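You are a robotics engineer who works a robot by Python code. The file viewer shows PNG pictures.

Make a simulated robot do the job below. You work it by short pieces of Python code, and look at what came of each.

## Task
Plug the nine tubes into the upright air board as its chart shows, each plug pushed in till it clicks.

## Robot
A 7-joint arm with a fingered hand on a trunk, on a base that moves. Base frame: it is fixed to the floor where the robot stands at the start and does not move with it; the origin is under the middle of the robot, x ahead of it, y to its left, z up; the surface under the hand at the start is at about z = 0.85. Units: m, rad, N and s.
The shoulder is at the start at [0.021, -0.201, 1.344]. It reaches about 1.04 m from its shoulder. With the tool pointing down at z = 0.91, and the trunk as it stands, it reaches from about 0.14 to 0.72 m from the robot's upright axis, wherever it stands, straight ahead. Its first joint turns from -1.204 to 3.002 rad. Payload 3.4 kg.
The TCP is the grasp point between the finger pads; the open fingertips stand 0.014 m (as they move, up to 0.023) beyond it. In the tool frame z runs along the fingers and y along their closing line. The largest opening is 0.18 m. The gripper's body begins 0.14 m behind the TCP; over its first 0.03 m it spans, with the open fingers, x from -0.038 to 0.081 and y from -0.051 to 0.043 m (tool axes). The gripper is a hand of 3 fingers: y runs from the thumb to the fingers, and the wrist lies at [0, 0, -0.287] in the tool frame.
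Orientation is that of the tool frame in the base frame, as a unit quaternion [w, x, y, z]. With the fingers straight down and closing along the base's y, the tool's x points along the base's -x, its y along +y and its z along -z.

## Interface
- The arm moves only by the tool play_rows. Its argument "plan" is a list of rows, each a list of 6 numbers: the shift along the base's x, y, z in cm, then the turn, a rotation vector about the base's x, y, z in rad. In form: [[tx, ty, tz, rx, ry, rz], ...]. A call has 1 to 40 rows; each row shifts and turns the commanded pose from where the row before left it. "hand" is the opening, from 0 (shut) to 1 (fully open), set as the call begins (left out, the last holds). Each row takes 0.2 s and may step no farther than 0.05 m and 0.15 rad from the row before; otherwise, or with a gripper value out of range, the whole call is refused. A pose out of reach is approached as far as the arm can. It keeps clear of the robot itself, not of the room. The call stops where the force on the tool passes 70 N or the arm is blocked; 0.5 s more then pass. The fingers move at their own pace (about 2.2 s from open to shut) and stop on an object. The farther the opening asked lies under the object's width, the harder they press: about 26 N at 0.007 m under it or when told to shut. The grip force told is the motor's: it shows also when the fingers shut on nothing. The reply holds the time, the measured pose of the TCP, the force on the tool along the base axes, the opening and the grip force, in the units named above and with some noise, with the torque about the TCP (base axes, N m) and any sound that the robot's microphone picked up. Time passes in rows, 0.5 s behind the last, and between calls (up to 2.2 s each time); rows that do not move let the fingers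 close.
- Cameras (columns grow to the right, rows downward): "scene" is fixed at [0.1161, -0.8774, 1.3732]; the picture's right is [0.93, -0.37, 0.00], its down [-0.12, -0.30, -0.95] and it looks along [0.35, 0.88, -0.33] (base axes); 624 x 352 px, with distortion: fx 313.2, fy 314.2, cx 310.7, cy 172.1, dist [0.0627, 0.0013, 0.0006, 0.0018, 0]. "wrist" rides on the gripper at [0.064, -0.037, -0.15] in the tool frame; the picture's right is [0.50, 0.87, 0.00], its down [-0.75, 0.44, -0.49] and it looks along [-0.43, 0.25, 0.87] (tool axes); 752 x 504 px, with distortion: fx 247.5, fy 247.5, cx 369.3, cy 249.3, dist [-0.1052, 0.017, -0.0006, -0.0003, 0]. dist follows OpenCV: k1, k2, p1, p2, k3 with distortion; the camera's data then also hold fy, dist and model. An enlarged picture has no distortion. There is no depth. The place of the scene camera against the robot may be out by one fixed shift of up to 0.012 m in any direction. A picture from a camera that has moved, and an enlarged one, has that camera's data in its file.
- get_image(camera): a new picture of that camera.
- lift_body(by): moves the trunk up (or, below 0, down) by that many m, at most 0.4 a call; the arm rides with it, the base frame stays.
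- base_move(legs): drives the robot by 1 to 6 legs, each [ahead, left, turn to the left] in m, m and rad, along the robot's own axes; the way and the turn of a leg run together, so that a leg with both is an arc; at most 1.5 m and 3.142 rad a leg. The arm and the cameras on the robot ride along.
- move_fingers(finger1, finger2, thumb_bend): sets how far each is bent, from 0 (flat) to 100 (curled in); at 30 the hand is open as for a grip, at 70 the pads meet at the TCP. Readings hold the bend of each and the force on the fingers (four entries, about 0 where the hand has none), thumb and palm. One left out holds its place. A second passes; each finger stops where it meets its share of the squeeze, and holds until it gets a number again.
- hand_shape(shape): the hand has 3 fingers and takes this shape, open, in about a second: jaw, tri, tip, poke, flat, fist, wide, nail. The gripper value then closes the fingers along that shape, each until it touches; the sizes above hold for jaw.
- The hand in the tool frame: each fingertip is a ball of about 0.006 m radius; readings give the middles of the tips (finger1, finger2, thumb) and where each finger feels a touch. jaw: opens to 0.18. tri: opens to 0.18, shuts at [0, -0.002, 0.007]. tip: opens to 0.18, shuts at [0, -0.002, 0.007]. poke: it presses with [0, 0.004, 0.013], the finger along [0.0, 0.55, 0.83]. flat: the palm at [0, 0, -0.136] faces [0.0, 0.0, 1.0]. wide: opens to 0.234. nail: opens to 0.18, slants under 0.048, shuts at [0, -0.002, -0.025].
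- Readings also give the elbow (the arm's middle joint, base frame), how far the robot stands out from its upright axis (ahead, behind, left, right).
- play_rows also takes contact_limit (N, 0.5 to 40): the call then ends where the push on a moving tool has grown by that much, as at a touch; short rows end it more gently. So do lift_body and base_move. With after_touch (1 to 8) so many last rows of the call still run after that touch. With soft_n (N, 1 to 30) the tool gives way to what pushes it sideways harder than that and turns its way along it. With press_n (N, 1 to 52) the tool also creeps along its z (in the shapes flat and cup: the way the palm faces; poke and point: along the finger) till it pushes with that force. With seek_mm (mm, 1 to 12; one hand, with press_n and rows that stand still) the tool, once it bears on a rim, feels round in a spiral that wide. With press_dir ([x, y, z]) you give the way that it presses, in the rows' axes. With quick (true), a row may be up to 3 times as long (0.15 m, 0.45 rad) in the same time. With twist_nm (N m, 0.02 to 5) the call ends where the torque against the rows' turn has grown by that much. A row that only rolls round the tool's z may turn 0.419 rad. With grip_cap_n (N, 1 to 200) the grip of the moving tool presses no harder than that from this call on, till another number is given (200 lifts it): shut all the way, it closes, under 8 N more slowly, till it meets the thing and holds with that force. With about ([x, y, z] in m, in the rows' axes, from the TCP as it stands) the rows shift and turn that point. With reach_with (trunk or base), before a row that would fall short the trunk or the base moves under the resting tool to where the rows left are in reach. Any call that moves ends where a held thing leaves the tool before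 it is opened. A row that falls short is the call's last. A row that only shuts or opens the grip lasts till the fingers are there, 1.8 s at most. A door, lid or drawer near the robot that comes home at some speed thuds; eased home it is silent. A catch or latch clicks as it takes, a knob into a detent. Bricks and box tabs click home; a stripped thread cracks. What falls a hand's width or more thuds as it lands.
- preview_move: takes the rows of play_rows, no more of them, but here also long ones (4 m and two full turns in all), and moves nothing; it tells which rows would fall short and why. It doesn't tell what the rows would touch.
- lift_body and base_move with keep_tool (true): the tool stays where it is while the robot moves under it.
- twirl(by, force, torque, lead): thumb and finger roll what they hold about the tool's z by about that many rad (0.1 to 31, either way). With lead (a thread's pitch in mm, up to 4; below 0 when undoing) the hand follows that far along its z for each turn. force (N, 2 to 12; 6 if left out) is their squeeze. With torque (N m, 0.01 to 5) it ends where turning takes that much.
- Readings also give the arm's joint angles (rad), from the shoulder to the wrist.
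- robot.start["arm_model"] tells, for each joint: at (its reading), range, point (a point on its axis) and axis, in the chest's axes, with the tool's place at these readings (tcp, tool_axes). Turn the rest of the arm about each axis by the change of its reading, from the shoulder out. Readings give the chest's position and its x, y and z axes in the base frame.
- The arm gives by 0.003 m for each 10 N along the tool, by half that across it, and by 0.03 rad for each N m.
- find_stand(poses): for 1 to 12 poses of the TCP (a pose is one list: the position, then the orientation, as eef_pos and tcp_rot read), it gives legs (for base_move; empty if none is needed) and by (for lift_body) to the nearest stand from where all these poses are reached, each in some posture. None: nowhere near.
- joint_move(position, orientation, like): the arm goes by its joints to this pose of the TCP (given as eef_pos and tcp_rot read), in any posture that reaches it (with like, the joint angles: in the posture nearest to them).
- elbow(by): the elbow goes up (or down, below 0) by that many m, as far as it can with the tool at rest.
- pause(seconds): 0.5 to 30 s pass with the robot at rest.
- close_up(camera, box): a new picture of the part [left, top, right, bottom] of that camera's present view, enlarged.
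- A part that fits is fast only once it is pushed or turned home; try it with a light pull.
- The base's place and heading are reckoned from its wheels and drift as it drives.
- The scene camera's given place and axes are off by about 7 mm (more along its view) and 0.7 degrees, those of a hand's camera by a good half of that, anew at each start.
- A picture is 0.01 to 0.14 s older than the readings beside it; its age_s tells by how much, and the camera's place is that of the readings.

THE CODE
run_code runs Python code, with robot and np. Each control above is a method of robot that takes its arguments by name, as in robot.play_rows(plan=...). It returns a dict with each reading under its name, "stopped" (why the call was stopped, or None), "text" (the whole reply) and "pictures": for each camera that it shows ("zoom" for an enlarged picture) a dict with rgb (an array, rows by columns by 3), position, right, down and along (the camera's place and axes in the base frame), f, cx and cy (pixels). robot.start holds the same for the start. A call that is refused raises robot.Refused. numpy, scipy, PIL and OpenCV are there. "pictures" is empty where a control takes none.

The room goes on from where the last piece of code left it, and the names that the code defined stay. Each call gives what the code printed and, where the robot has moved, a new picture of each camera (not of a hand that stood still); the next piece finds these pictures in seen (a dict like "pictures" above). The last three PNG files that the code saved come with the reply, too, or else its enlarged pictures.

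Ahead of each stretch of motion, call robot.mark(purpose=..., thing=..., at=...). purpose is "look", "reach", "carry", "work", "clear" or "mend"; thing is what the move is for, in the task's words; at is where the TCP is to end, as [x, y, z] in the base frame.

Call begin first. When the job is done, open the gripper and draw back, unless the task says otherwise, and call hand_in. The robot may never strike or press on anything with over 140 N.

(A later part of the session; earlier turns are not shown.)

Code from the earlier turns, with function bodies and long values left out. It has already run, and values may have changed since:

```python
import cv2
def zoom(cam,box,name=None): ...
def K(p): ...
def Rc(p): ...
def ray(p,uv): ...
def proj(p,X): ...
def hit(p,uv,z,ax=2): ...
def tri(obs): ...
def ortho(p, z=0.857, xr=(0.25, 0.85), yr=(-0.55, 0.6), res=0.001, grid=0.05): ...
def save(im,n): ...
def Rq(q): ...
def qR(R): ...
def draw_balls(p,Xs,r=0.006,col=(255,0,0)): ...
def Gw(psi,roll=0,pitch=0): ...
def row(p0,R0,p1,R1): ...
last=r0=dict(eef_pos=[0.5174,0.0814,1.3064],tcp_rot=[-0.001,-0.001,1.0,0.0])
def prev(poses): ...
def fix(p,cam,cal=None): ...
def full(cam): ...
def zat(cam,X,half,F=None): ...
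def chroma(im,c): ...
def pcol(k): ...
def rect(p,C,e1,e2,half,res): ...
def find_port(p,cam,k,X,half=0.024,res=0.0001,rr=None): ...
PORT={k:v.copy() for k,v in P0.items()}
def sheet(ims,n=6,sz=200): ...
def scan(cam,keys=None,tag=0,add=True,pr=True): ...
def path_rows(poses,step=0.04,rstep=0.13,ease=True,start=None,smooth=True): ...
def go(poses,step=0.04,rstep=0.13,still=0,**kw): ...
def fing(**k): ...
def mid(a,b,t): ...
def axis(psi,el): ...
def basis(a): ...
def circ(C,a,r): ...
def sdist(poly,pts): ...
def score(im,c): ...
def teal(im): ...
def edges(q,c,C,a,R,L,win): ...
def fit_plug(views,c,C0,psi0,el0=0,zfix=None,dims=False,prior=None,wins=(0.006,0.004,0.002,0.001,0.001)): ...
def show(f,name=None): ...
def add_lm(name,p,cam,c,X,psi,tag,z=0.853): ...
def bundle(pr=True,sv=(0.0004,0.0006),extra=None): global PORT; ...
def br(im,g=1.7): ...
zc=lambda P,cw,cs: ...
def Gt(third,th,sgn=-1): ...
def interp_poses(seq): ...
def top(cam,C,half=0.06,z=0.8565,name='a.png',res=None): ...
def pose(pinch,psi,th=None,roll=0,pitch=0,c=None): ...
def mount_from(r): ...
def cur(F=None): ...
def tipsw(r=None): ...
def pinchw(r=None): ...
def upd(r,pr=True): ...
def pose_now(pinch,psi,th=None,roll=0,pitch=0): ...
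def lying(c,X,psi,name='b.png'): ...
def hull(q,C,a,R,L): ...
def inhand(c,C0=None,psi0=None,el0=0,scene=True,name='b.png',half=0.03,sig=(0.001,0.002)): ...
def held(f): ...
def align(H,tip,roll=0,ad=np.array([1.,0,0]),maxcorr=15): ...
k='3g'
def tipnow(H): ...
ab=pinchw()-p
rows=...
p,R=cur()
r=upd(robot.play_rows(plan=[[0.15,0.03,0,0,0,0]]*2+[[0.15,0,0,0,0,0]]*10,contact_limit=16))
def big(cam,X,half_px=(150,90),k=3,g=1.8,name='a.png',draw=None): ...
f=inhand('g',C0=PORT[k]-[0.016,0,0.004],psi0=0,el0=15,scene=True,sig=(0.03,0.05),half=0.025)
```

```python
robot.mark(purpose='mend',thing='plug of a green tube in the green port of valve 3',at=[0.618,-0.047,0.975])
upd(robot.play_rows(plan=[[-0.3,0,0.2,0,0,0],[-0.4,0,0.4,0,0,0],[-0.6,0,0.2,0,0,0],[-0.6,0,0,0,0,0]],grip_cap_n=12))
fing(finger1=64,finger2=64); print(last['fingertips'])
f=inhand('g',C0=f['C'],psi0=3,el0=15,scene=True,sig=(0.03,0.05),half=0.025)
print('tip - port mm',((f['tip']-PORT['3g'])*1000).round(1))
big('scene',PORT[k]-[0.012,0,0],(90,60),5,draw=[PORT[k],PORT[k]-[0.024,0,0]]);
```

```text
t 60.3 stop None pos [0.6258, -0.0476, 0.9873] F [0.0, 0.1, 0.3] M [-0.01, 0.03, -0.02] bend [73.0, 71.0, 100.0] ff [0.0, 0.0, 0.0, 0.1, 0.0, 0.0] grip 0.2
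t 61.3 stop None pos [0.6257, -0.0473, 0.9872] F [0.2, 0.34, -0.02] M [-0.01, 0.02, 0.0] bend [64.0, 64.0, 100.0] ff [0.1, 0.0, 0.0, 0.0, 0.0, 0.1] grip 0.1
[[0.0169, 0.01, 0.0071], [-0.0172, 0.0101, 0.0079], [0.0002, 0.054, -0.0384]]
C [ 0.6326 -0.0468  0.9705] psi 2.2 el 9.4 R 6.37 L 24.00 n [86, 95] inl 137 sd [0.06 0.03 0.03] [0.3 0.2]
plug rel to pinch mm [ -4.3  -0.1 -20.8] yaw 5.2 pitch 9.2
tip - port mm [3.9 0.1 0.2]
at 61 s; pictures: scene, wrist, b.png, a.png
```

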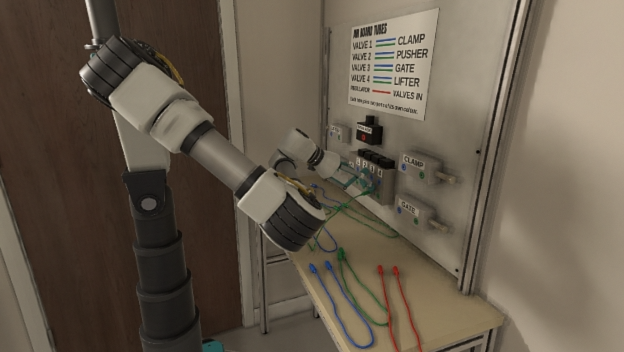

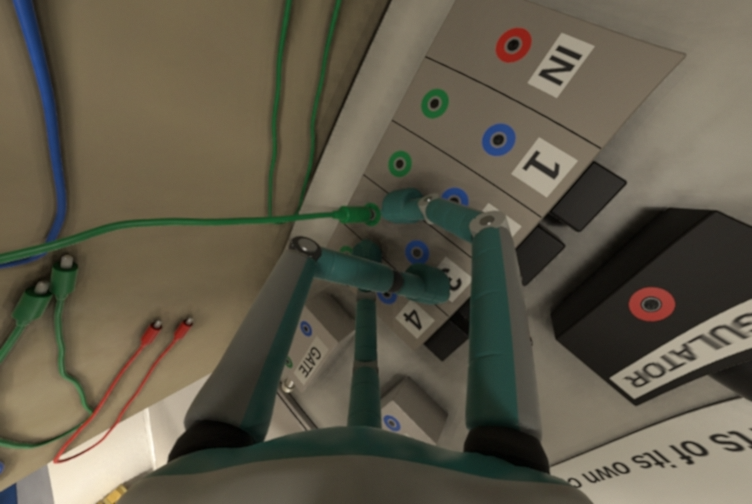

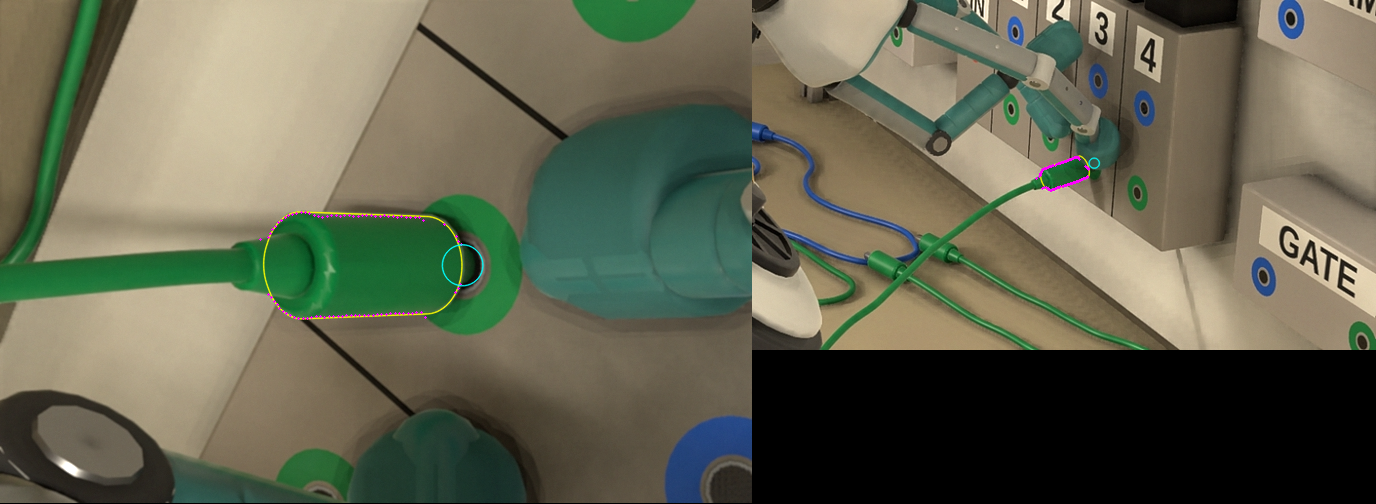

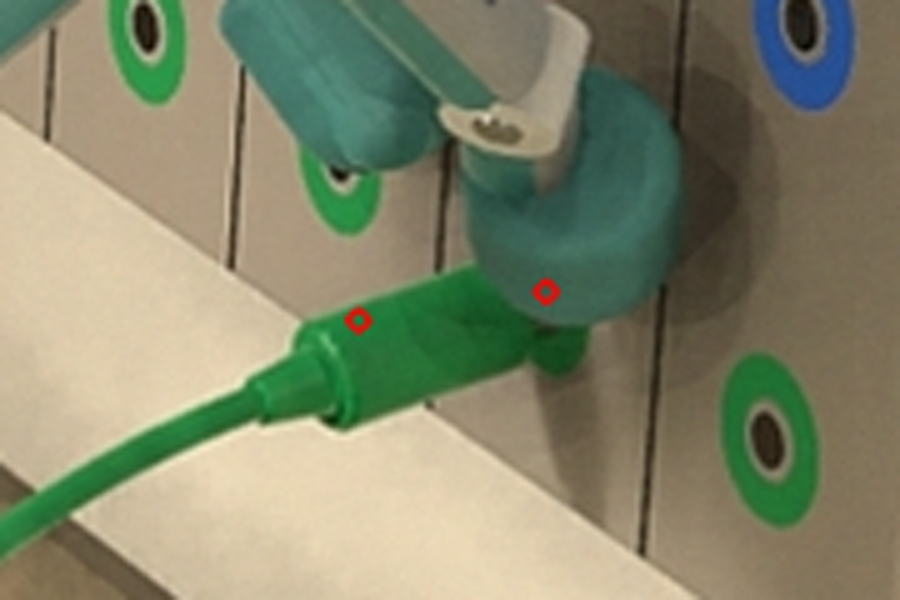

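```python
def settle(tgt,tol=0.0007,n=1,step=0.01):
    for i in range(n):
        p,R=cur()
        if np.abs(p-tgt[0]).max()<tol: break
        go([tgt],step=step,still=1)
N=f['C']-f['a']*0.018
tg=pose(N+[0,0,0.0003],0,c=np.array([0,0.0045,0.007]))
go([tg],step=0.012,still=1)
fing(finger1=70,finger2=70); print(last['fingertips'])
f=inhand('g',C0=f['C'],psi0=f['psi'],el0=f['el'],scene=True,sig=(0.03,0.05),half=0.025)
print('tip - port mm',((f['tip']-PORT['3g'])*1000).round(1))
big('scene',PORT[k]-[0.02,0,0],(90,60),5,draw=[PORT[k],PORT[k]-[0.024,0,0]]);
```

```text
t 62.4 stop None pos [0.6075, -0.0481, 0.9691] F [-0.7, -0.3, -0.5] M [0.02, 0.03, 0.02] bend [64.0, 64.0, 100.0] ff [0.0, 0.1, 0.0, 0.0, 0.0, 0.1] grip 0.1
   err mm [0.2 0.2 0.1] deg [ 0.28  0.04 -0.38] q [0.757, 0.576, -1.429, 2.058, -0.113, -1.468, 1.47]
t 63.8 stop None pos [0.6078, -0.0484, 0.9691] F [0.04, -0.29, 0.3] M [-0.01, -0.02, 0.03] bend [70.0, 69.0, 100.0] ff [5.5, 4.9, 0.1, 0.0, 0.1, 0.0] grip 4.5
   extra {'touch': [[0.0044, 0.0042, 0.0089], [-0.0046, 0.004, 0.009], None]}
[[0.0075, 0.0026, 0.008], [-0.0089, 0.0024, 0.0085], [0.0002, 0.054, -0.0384]]
C [ 0.6319 -0.0463  0.9709] psi -0.6 el 6.1 R 6.40 L 24.00 n [26, 28] inl 43 sd [0.17 0.13 0.14] [0.9 1. ]
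plug rel to pinch mm [17.1  2.4  5.3] yaw -0.2 pitch 6.2
tip - port mm [ 3.4 -0.5 -0.5]
at 64 s; pictures: scene, wrist, b.png, a.png
```

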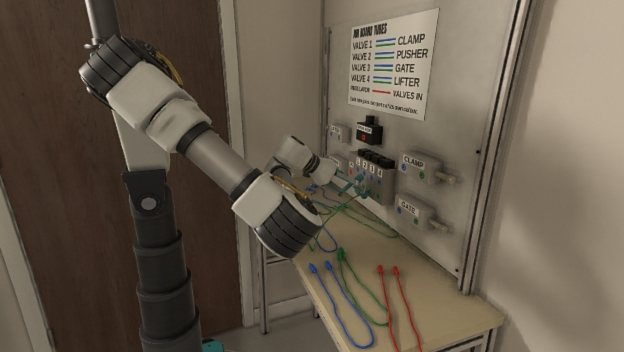

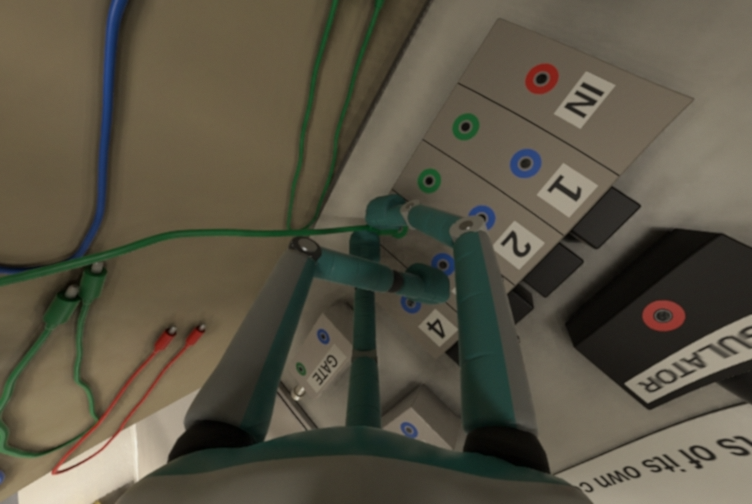

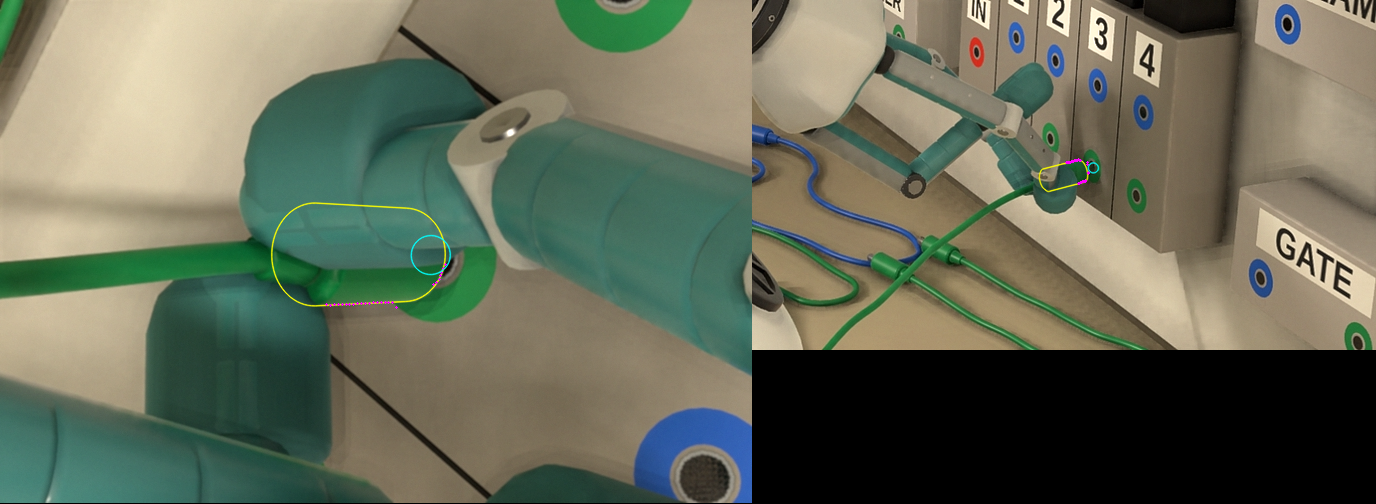

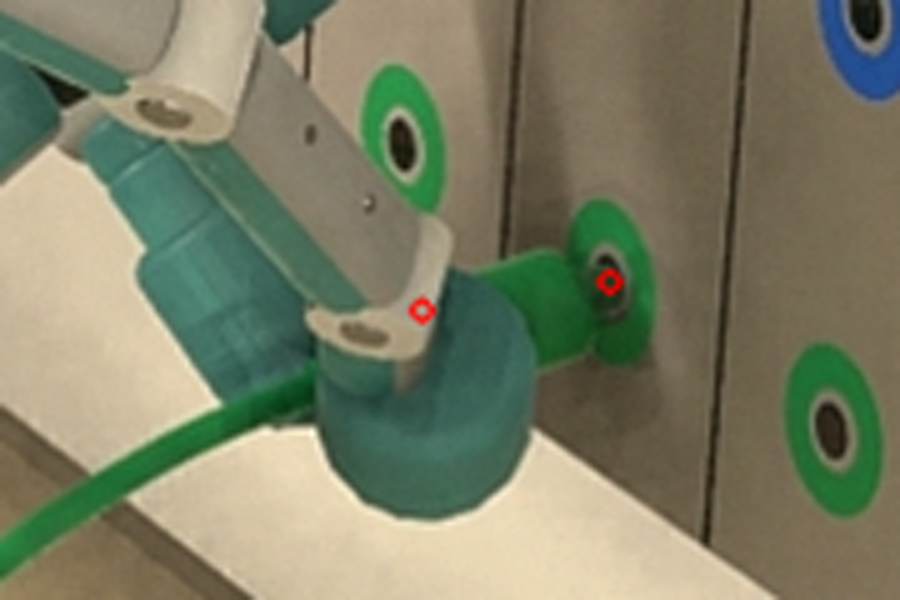

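```python
robot.mark(purpose='work',thing='plug of a green tube, into the green port of valve 3',at=[0.617,-0.047,0.974])
r=upd(robot.play_rows(plan=[[0.05,0.07,0.25,0,0,0],[0.1,0.07,0.25,0,0,0]]+[[0.12,0,0,0,0,0]]*12,contact_limit=9)); print(last['fingertips'])
print('pinch-port',((pinchw()-PORT[k])*1000).round(1))
big('scene',PORT[k]-[0.02,0,0],(90,60),5,draw=[PORT[k],PORT[k]-[0.024,0,0]]);
save(br(zat('wrist',PORT[k]-[0.015,0,0],0.025)['rgb']),'b.png')
```

```text
t 66.2 stop stopped in row 10: the force on the tool changed by as much as was asked; the commanded pose now lies on the row's line, as far along as the tool got pos [0.6101, -0.0473, 0.9736] F [-4.1, -0.3, -1.4] M [0.01, 0.03, 0.0] bend [70.0, 70.0, 100.0] ff [6.3, 5.5, 0.1, 0.0, 0.1, 0.0] grip 5.6
   extra {'touch': [[0.0033, 0.0043, 0.0104], [-0.0064, 0.0046, 0.0099], None], 'stopped in row 10': "the force on the tool changed by as much as was asked; the commanded pose now lies on the row's line, as far along as the tool got"}
[[0.0056, 0.0024, 0.0065], [-0.008, 0.0012, 0.0077], [0.0002, 0.054, -0.0384]]
pinch-port [-34.4  -0.1  -3. ]
at 66 s; pictures: scene, wrist, a.png, b.png
```

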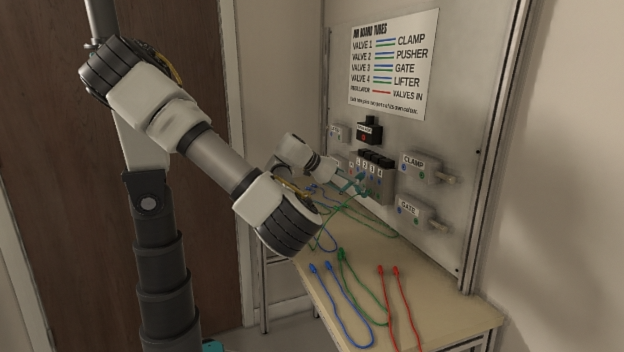

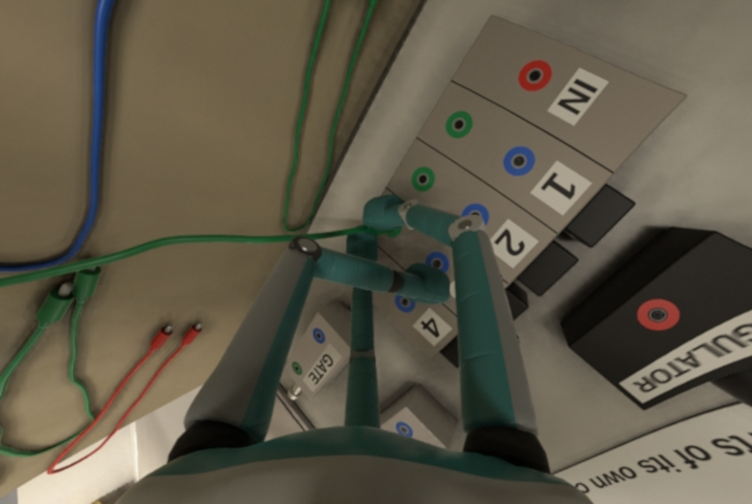

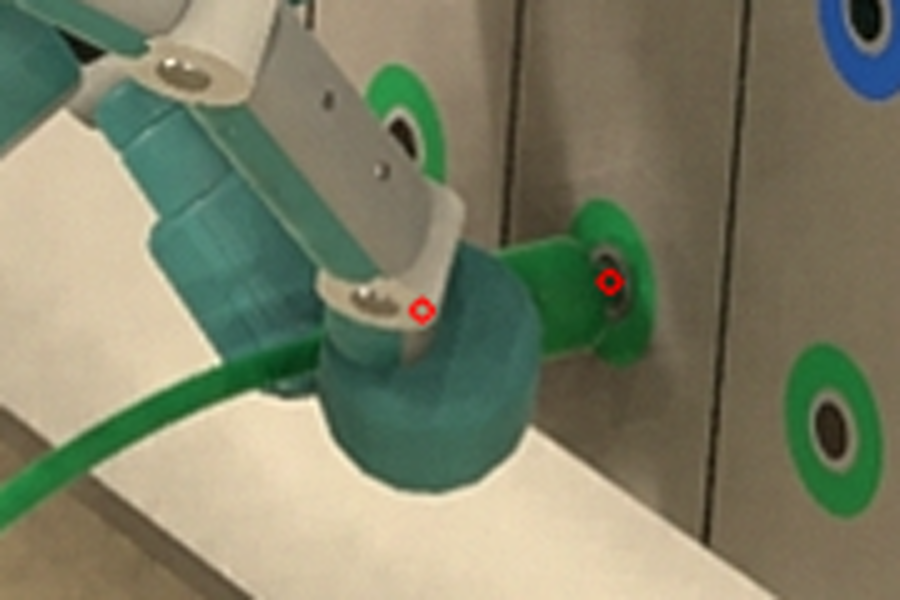

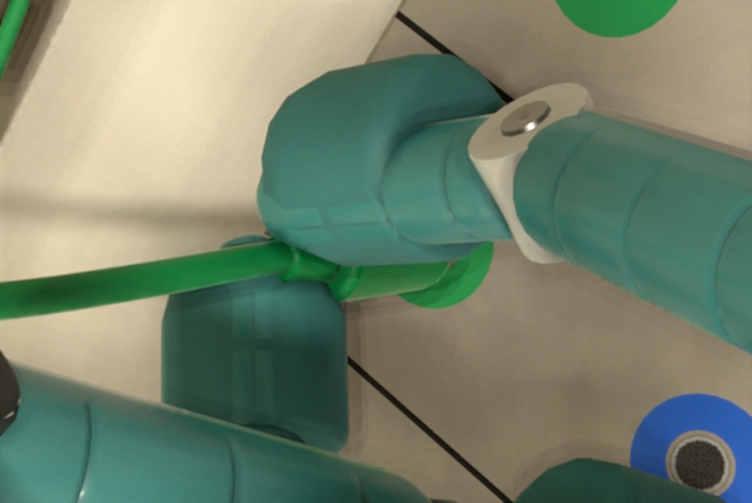

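```python
r=upd(robot.play_rows(plan=[[0.15,0,0,0,0,0]]*16,contact_limit=14)); print(last['fingertips'])
print('pinch-port',((pinchw()-PORT[k])*1000).round(1))
big('scene',PORT[k]-[0.02,0,0],(90,60),5,draw=[PORT[k],PORT[k]-[0.024,0,0]]);
save(br(zat('wrist',PORT[k]-[0.015,0,0],0.025)['rgb']),'b.png')
```

```text
t 69.0 stop stopped in row 11: the force on the tool changed by as much as was asked; the commanded pose now lies on the row's line, as far along as the tool got pos [0.6147, -0.0461, 0.9724] F [-6.6, 0.2, -1.2] M [-0.01, 0.04, -0.01] bend [71.0, 71.0, 100.0] ff [5.8, 5.4, 0.0, 0.0, 0.1, 0.0] grip 5.8
   extra {'touch': [[0.0031, -0.0001, 0.0065], [-0.0053, -0.0009, 0.0072], None], 'stopped in row 11': "the force on the tool changed by as much as was asked; the commanded pose now lies on the row's line, as far along as the tool got"}
[[0.0067, -0.0039, 0.0053], [-0.0068, -0.0041, 0.006], [0.0002, 0.054, -0.0384]]
pinch-port [-34.1   0.9  -7.6]
at 69 s; pictures: scene, wrist, a.png, b.png
```

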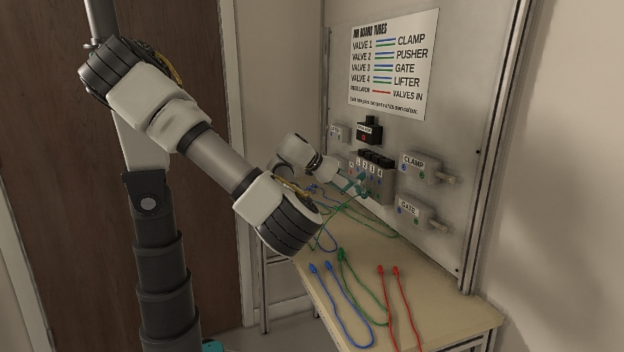

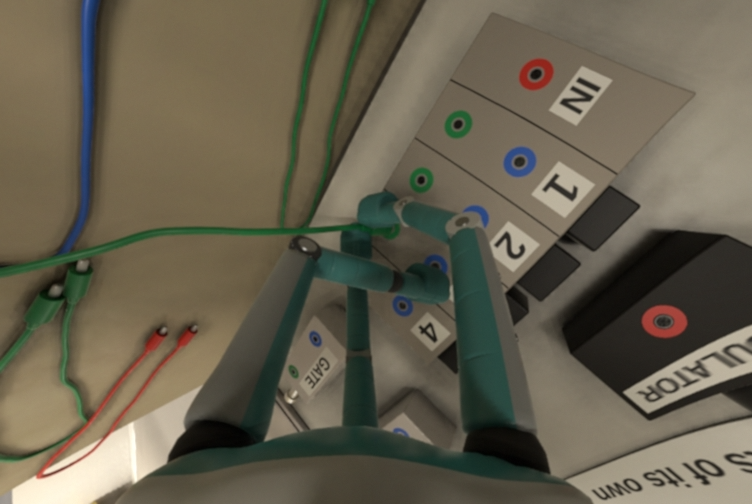

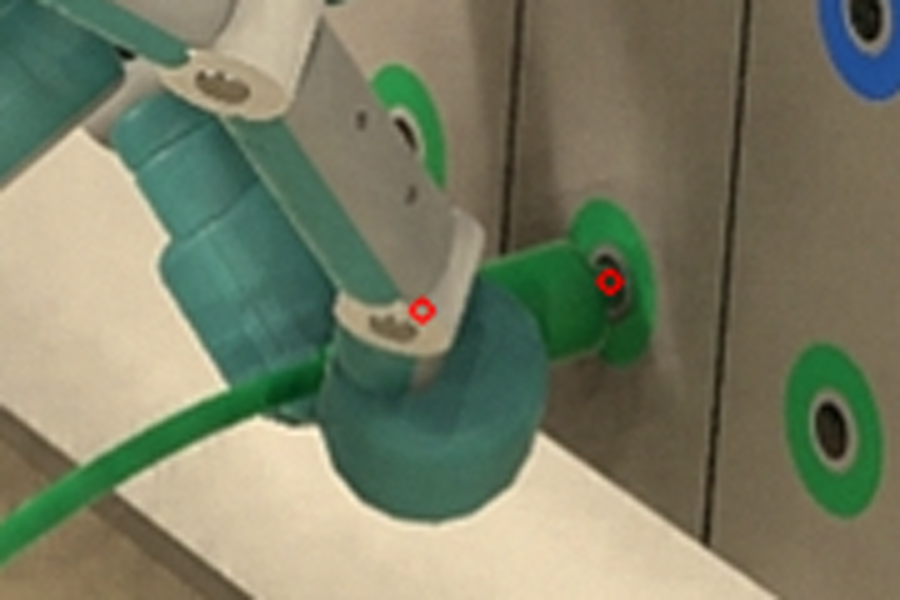

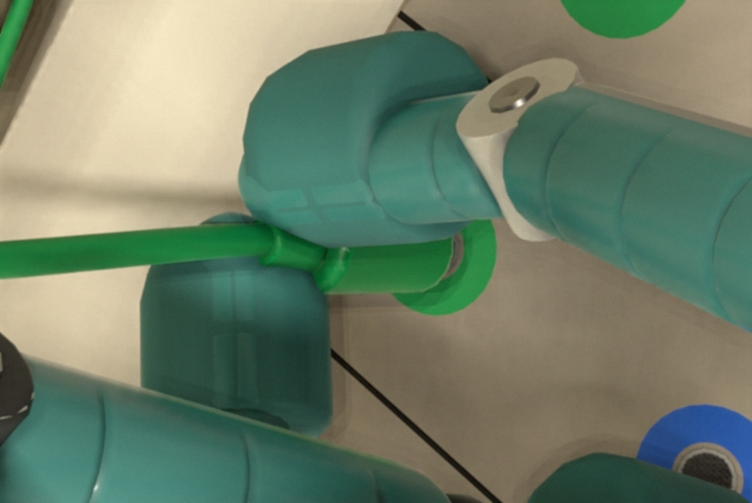

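```python
r=upd(robot.play_rows(plan=[[0,0,0.15,0,0,0]]*4+[[0]*6]*4,press_n=15,press_dir=[1,0,0])); print(r['text'])
print('pinch-port',((pinchw()-PORT[k])*1000).round(1))
big('scene',PORT[k]-[0.02,0,0],(90,60),5,draw=[PORT[k],PORT[k]-[0.024,0,0]]);
save(br(zat('wrist',PORT[k]-[0.015,0,0],0.025)['rgb']),'b.png')
```

```text
t 71.0 stop None pos [0.6216, -0.0455, 0.9785] F [-10.34, 0.48, -1.53] M [-0.01, 0.08, -0.01] bend [72.0, 71.0, 100.0] ff [7.0, 6.3, 0.1, 0.1, 0.1, 0.0] grip 6.5
   extra {'touch': [[0.0028, -0.0031, 0.0079], [-0.0051, -0.0045, 0.0065], None], 'heard': 'snap'}
t: 71.0
eef_pos: [0.6216, -0.0455, 0.9785]
tcp_rot: [0.319, 0.633, 0.63, 0.318]
ft_force: [-9.1, -0.4, -1.5]
mean force: [-10.34, 0.48, -1.53]
moment: [-0.01, 0.08, -0.01]
finger_gap: 0.0593
grip_force: 6.5
shape: fingers
bend: [72.0, 71.0, 100.0]
finger forces: [7.0, 6.3, 0.1, 0.1, 0.1, 0.0]
fingertips: [[0.0063, -0.007, 0.0052], [-0.0074, -0.0065, 0.0054], [0.0002, 0.054, -0.0384]]
touch: [[0.0028, -0.0031, 0.0079], [-0.0051, -0.0045, 0.0065], -]
joint angles: [0.777, 0.562, -1.395, 2.035, -0.068, -1.461, 1.426]
elbow: [0.2632, -0.3803, 1.103]
joints allow a turn about the tool's z of: [2.618, -5.411]
trunk travel left (down, up): [-0.45, 0.093]
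robot x, y, heading: [-0.0009, -0.0026, 0.002]
stands out: [0.632, 0.256, 0.239, 0.453]
chest position: [0.0033, -0.0037, 1.3445]
chest axes: [[1.0, 0.0, -0.0059], [0.0, 1.0, 0.0031], [0.0059, -0.0031, 1.0]]
heard: snap
pinch-port [-29.4  -0.6  -3.6]
at 71 s; pictures: scene, wrist, a.png, b.png
```

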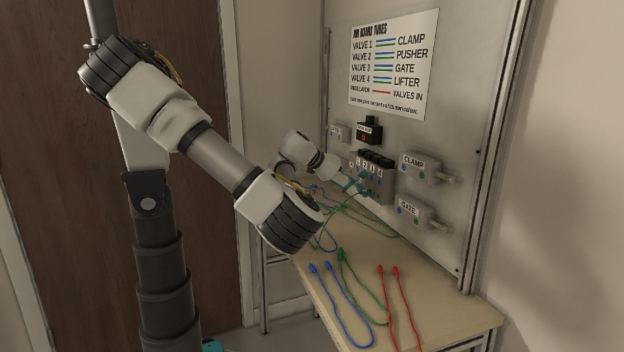

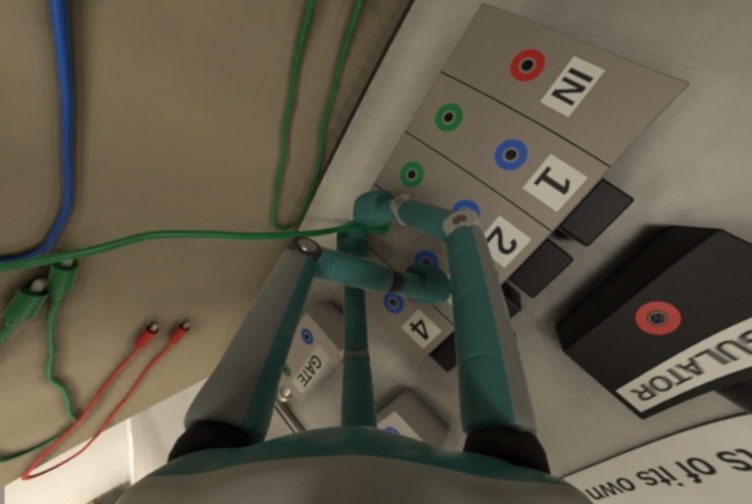

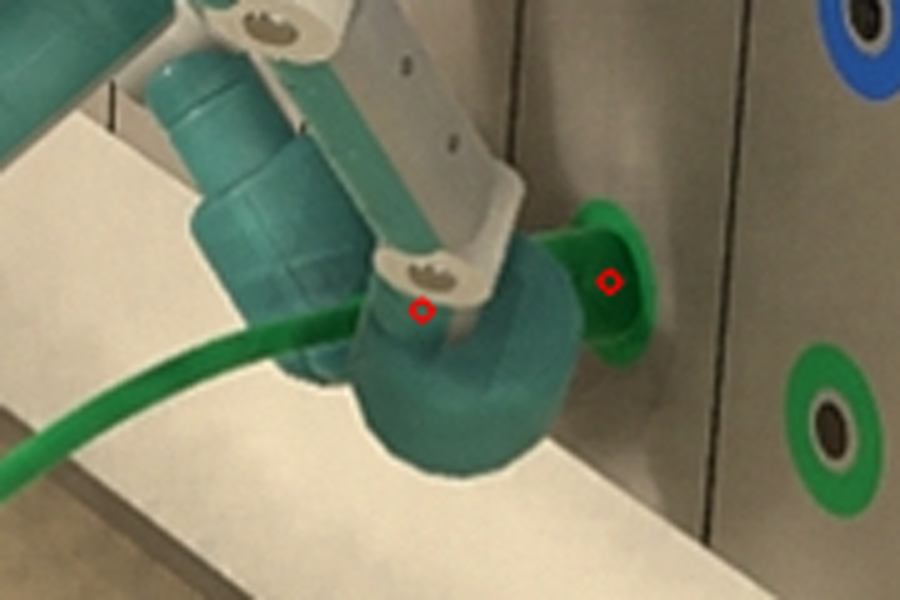

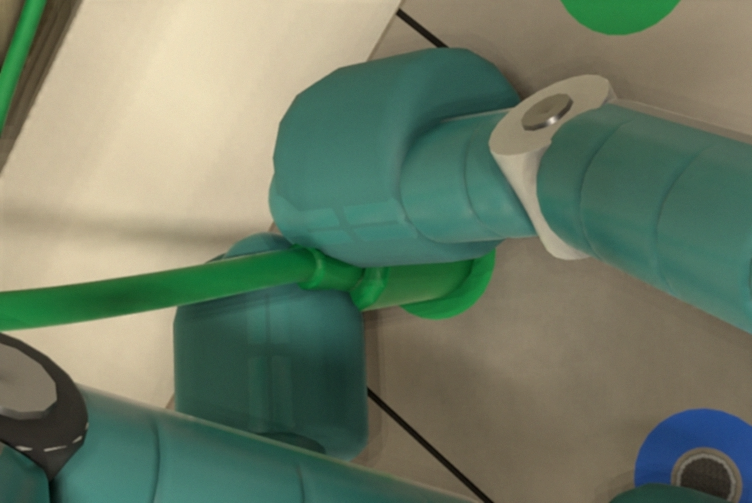

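```python
r=upd(robot.play_rows(plan=[[-0.3,0,-0.15,0,0,0]]*3+[[0]*6]*5,press_n=3,press_dir=[-1,0,0])); print(last['fingertips'])
print('pinch-port',((pinchw()-PORT[k])*1000).round(1))
big('scene',PORT[k]-[0.02,0,0],(90,60),5,draw=[PORT[k],PORT[k]-[0.024,0,0]]);
```

```text
t 72.5 stop stopped in row 6: the held thing left the tool; the commanded pose is now the measured one pos [0.6096, -0.0469, 0.9744] F [2.79, 0.6, -1.69] M [0.01, -0.05, 0.03] bend [71.0, 71.0, 100.0] ff [0.8, 0.0, 0.1, 0.0, 0.0, 0.0] grip 0.2
   extra {'touch': [[0.0017, 0.0032, 0.0077], None, None], 'stopped in row 6': 'the held thing left the tool; the commanded pose is now the measured one'}
[[0.0059, 0.0004, 0.0071], [-0.0043, -0.0014, 0.0057], [0.0002, 0.054, -0.0384]]
pinch-port [-36.8   0.9  -3.3]
at 73 s; pictures: scene, wrist, a.png
```

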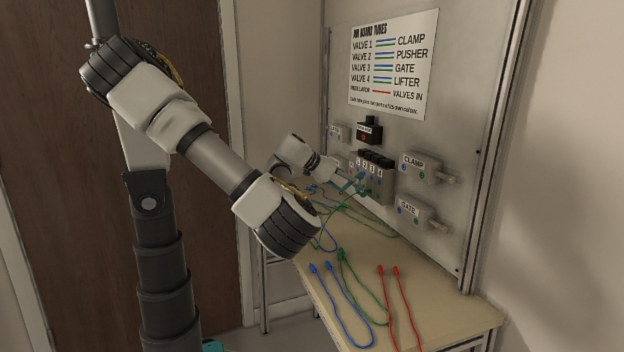

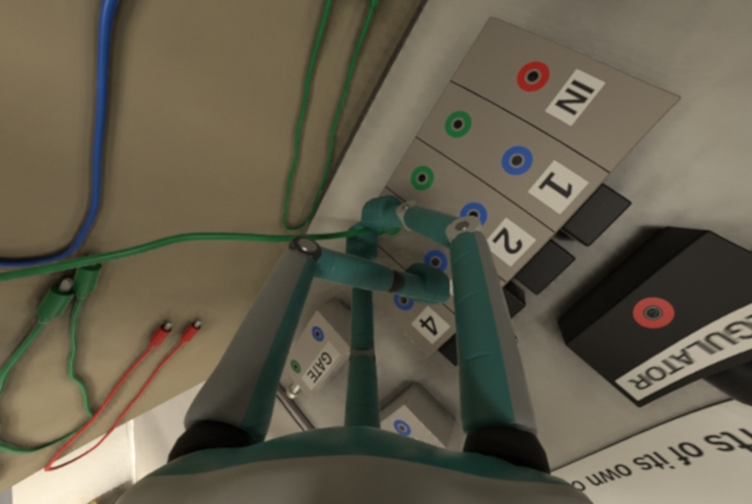

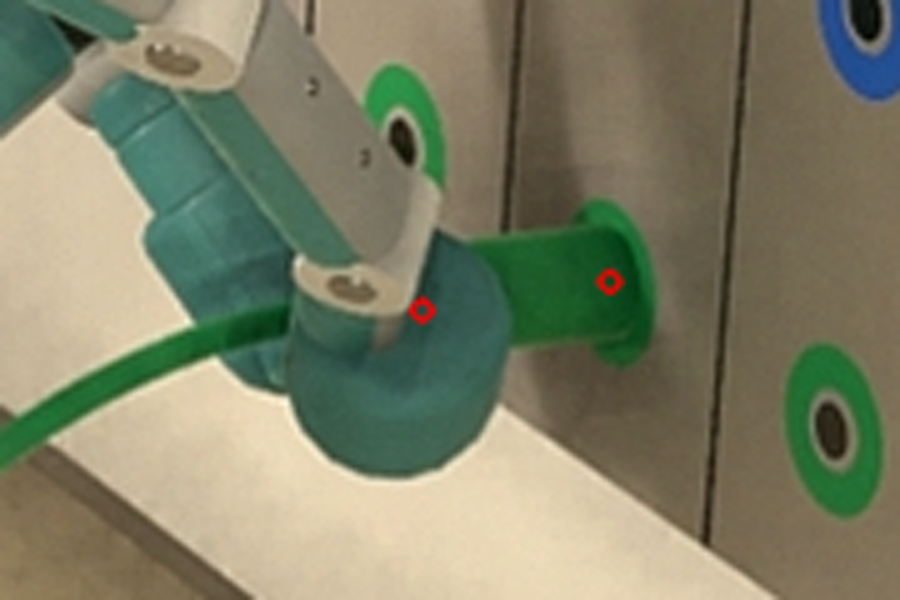

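```python
robot.mark(purpose='clear',thing='plug in the green port of valve 3',at=[0.58,-0.04,1.01])
fing(finger1=64,finger2=64)
p,R=cur(); up=(p+[-0.015,0,0.028],R)
robot.mark(purpose='reach',thing='other plug of the green tube',at=[0.38,0.09,0.87])
h=pose([0.40,0.07,0.96],55)
go([up,(mid(up,h,0.3)[0]+[0,0,0.02],mid(up,h,0.3)[1]),h],still=1)
save(ortho(fix(full('wrist'),'wrist'),z=0.8565),'a.png')
```

```text
t 73.5 stop None pos [0.6093, -0.0468, 0.9746] F [0.2, -0.04, -0.05] M [0.02, -0.02, -0.01] bend [65.0, 64.0, 100.0] ff [0.1, 0.1, 0.0, 0.1, 0.0, 0.1] grip 0.0
t 76.4 stop None pos [0.3948, 0.0606, 0.958] F [0.8, 0.0, 0.5] M [0.03, -0.04, -0.02] bend [64.0, 64.0, 100.0] ff [0.1, 0.0, 0.1, 0.1, 0.0, 0.0] grip 0.2
   err mm [-0.3 -0.3 -0.7] deg [-0.01 -0.01 -0.05] q [0.714, 0.894, -1.658, 2.407, -0.077, -0.794, 0.948]
at 76 s; pictures: scene, wrist, a.png
```

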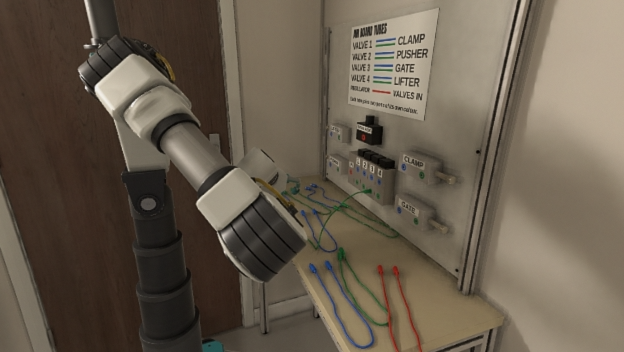

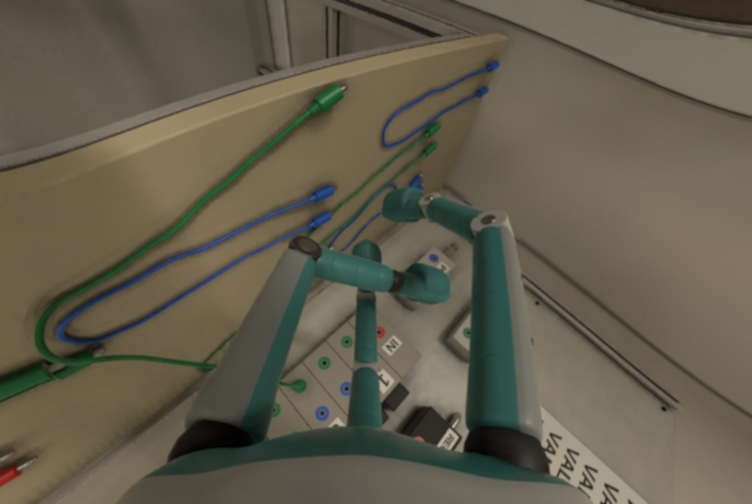

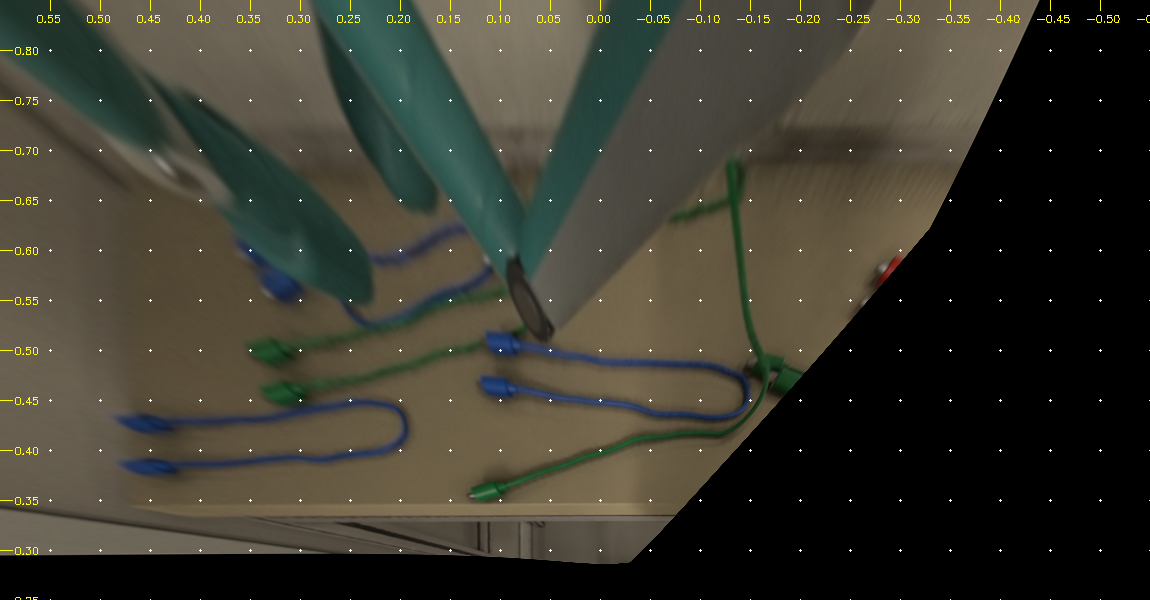

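```python
C65=np.array([0,0.009,0.007])
def hover(f,h=0.025,back=0.002,roll=0,via=(),**kw):
    a=axis(np.radians(f['psi']),0); G=f['C']-a*back; G[2]=0.8595+h
    go(list(via)+[pose(G,f['psi'],roll=roll,c=C65)],still=1,**kw)
def down(f,back=0.002,roll=0,z=0.8595):
    a=axis(np.radians(f['psi']),0); G=f['C']-a*back; G[2]=z
    go([pose(G,f['psi'],roll=roll,c=C65)],step=0.012,still=1,grip_cap_n=5)
    p,R=cur(); e=Gw(f['psi']).T@(p+R@C65-G)*1000; print('   grasp error (axial,left,up) mm',e.round(1),'tips z',tipsw()[:2,2]); return e
f=lying('g',[0.358,0.116],105)
print(prev([pose([*f['C'][:2],0.885],f['psi']),pose([*f['C'][:2],0.858],f['psi'])])['text'])
hover(f); print(last['elbow'])
f=lying('g',f['C'],f['psi'])
```

```text
C [0.3598 0.1129 0.8565] psi 106.3 el -0.0 R 6.38 L 24.00 n [107] inl 94 sd [0.03 0.04 0.02] [0.3 0.1]
pinch rel to plug [-52.1 -27.3 104.8]
every row is in reach
fingertips at the last pose, as now bent (base frame): [[0.344, 0.109, 0.861], [0.377, 0.119, 0.861], [0.363, 0.104, 0.923]]
t 78.7 stop None pos [0.3653, 0.1013, 0.8837] F [0.9, -0.4, -0.5] M [0.01, -0.03, 0.01] bend [64.0, 64.0, 100.0] ff [0.1, 0.0, 0.0, 0.1, 0.1, 0.0] grip 0.2
   err mm [ 1.4 -0.3  3.6] deg [0.54 0.22 0.19] q [1.576, 0.489, -2.553, 1.939, 0.576, 0.291, 0.382]
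[0.3723, -0.3693, 1.319]
C [0.3604 0.1154 0.8565] psi 107.1 el 0.1 R 6.40 L 24.00 n [109] inl 96 sd [0.03 0.09 0.02] [0.2 0.1]
pinch rel to plug [-4.6 -0.2 32.3]
at 79 s; pictures: scene, wrist, b.png
```

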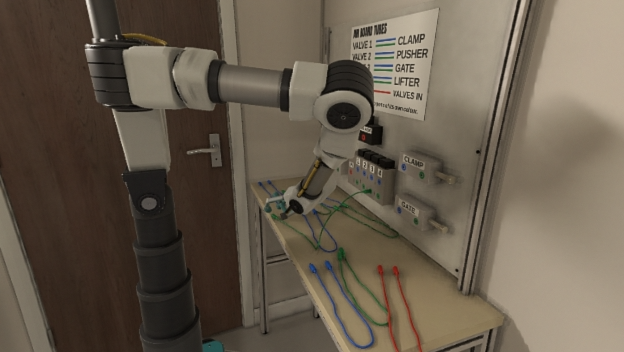

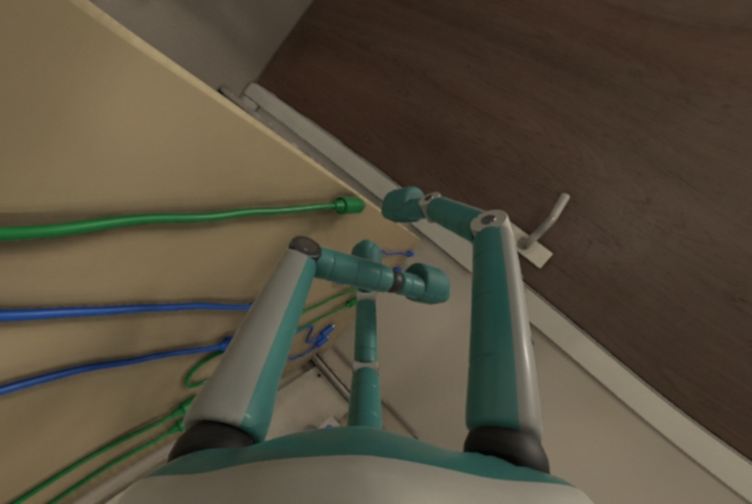

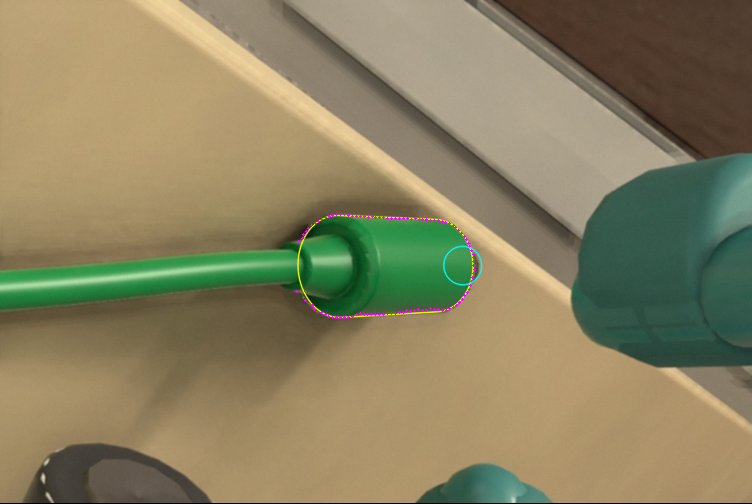

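```python
e=down(f,back=0.0035)
f=lying('g',f['C'],f['psi'])
big('scene',f['C'],(90,60),5,draw=list(tipsw()[:2]));
```

```text
t 79.9 stop None pos [0.3647, 0.1003, 0.8557] F [0.3, -0.3, 0.8] M [0.01, 0.0, 0.03] bend [64.0, 64.0, 100.0] ff [0.0, 0.0, 0.1, 0.0, 0.0, 0.0] grip 0.0
   err mm [ 1.1  0.  -1.6] deg [-0.16 -0.38  0.08] q [1.517, 0.464, -2.546, 1.876, 0.567, 0.293, 0.361]
   grasp error (axial,left,up) mm [-0.3 -1.  -1.6] tips z [0.8579 0.8589]
C [0.3609 0.1121 0.8565] psi 106.4 el -0.1 R 6.38 L 24.00 n [109] inl 75 sd [0.03 0.11 0.02] [0.2 0.1]
pinch rel to plug [-0.2 -1.7  1.9]
at 80 s; pictures: scene, wrist, b.png, a.png
```

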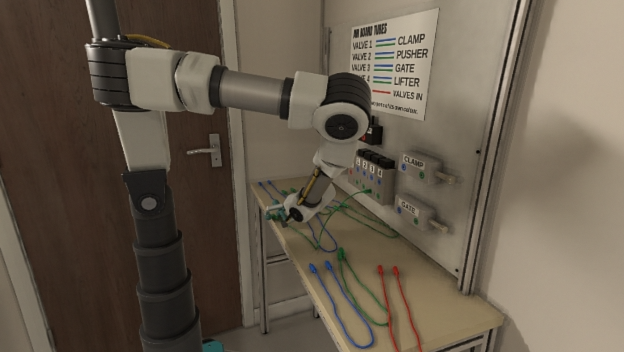

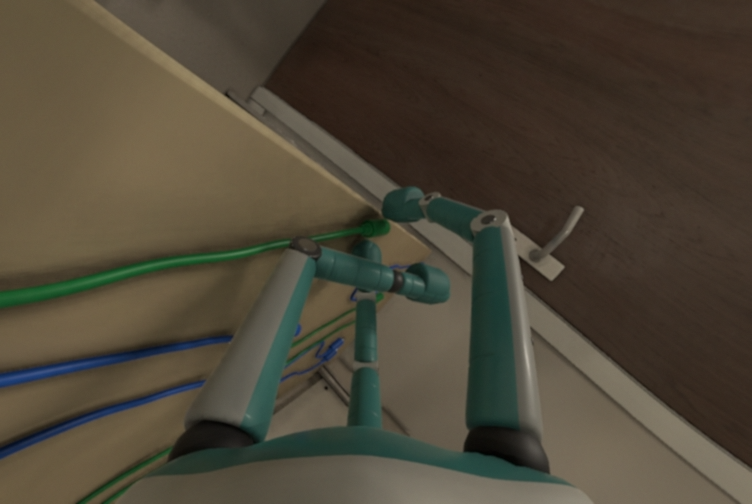

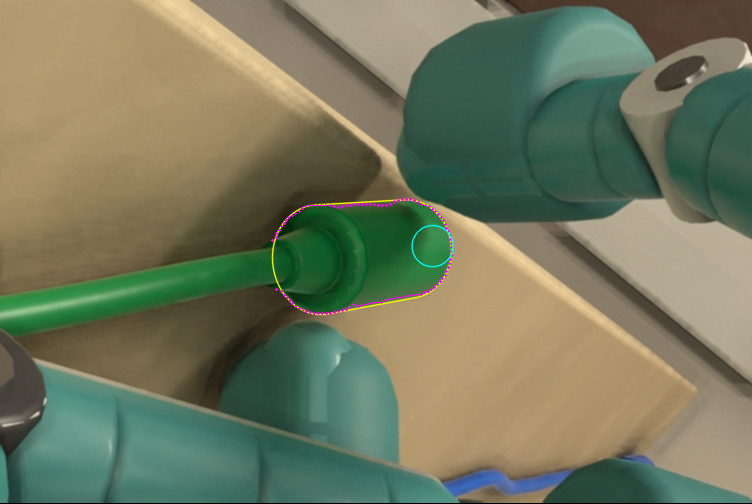

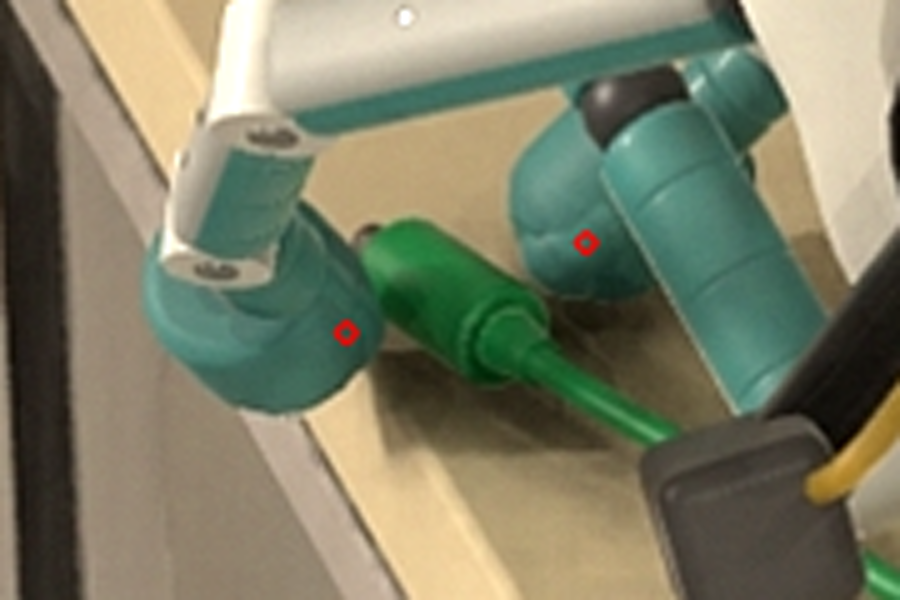

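```python
def nudge(psi,d,**kw):
    v=Gw(psi)@np.array(d)*0.1; return upd(robot.play_rows(plan=[[*map(float,v),0,0,0]],**kw))
def grip(n=73):
    fing(finger1=n,finger2=n); print('   tips',last['fingertips'][:2],tipsw()[:2,2])
    return min(last['finger forces'][:2])>1.0
def lift(h=0.03,cap=13):
    rows=[[0,0,0.25,0,0,0],[0,0,0.55,0,0,0]]+[[0,0,(h*100-0.8)/2,0,0,0]]*2
    upd(robot.play_rows(plan=rows,grip_cap_n=cap)); print('   tips',last['fingertips'][:2])
    return min(last['finger forces'][:2])>1.0
nudge(f['psi'],[-2.8,1.5,1.8]); print(tipsw()[:2,2])
if grip():
    robot.mark(purpose='carry',thing='plug of the green tube, to the GATE green port',at=[0.62,-0.272,0.975])
    lift()
f=inhand('g',scene=True,sig=(0.002,0.003),half=0.025)
```

```text
t 80.5 stop None pos [0.364, 0.098, 0.8577] F [-0.1, -0.1, 0.0] M [0.0, 0.0, 0.0] bend [64.0, 64.0, 100.0] ff [0.0, 0.0, 0.0, 0.0, 0.0, 0.0] grip 0.1
[0.8613 0.8622]
t 81.7 stop None pos [0.3639, 0.098, 0.8579] F [-0.19, 0.12, 0.32] M [0.0, 0.0, -0.02] bend [68.0, 68.0, 100.0] ff [2.6, 2.5, 0.0, 0.0, 0.0, 0.0] grip 2.2
   extra {'touch': [[0.0064, 0.0059, 0.0067], [-0.0062, 0.0043, 0.0057], None]}
   tips [[0.0112, 0.006, 0.004], [-0.0114, 0.0058, 0.004]] [0.8607 0.8607]
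t 83.0 stop None pos [0.3641, 0.099, 0.8858] F [0.3, 0.5, 0.0] M [-0.01, 0.01, 0.02] bend [68.0, 68.0, 100.0] ff [2.2, 2.1, 0.1, 0.1, 0.0, 0.0] grip 2.0
   extra {'touch': [[0.0057, 0.004, 0.0064], [-0.0064, 0.0039, 0.0062], None]}
   tips [[0.0113, 0.0041, 0.0053], [-0.0114, 0.0058, 0.004]]
C [0.3593 0.111  0.8837] psi 109.1 el 1.7 R 6.40 L 24.00 n [57, 47] inl 58 sd [0.12 0.88 0.37] [0.6 0.6]
plug rel to pinch mm [ 7.   0.7 -3.2] yaw 2.1 pitch 2.0
at 83 s; pictures: scene, wrist, b.png
```

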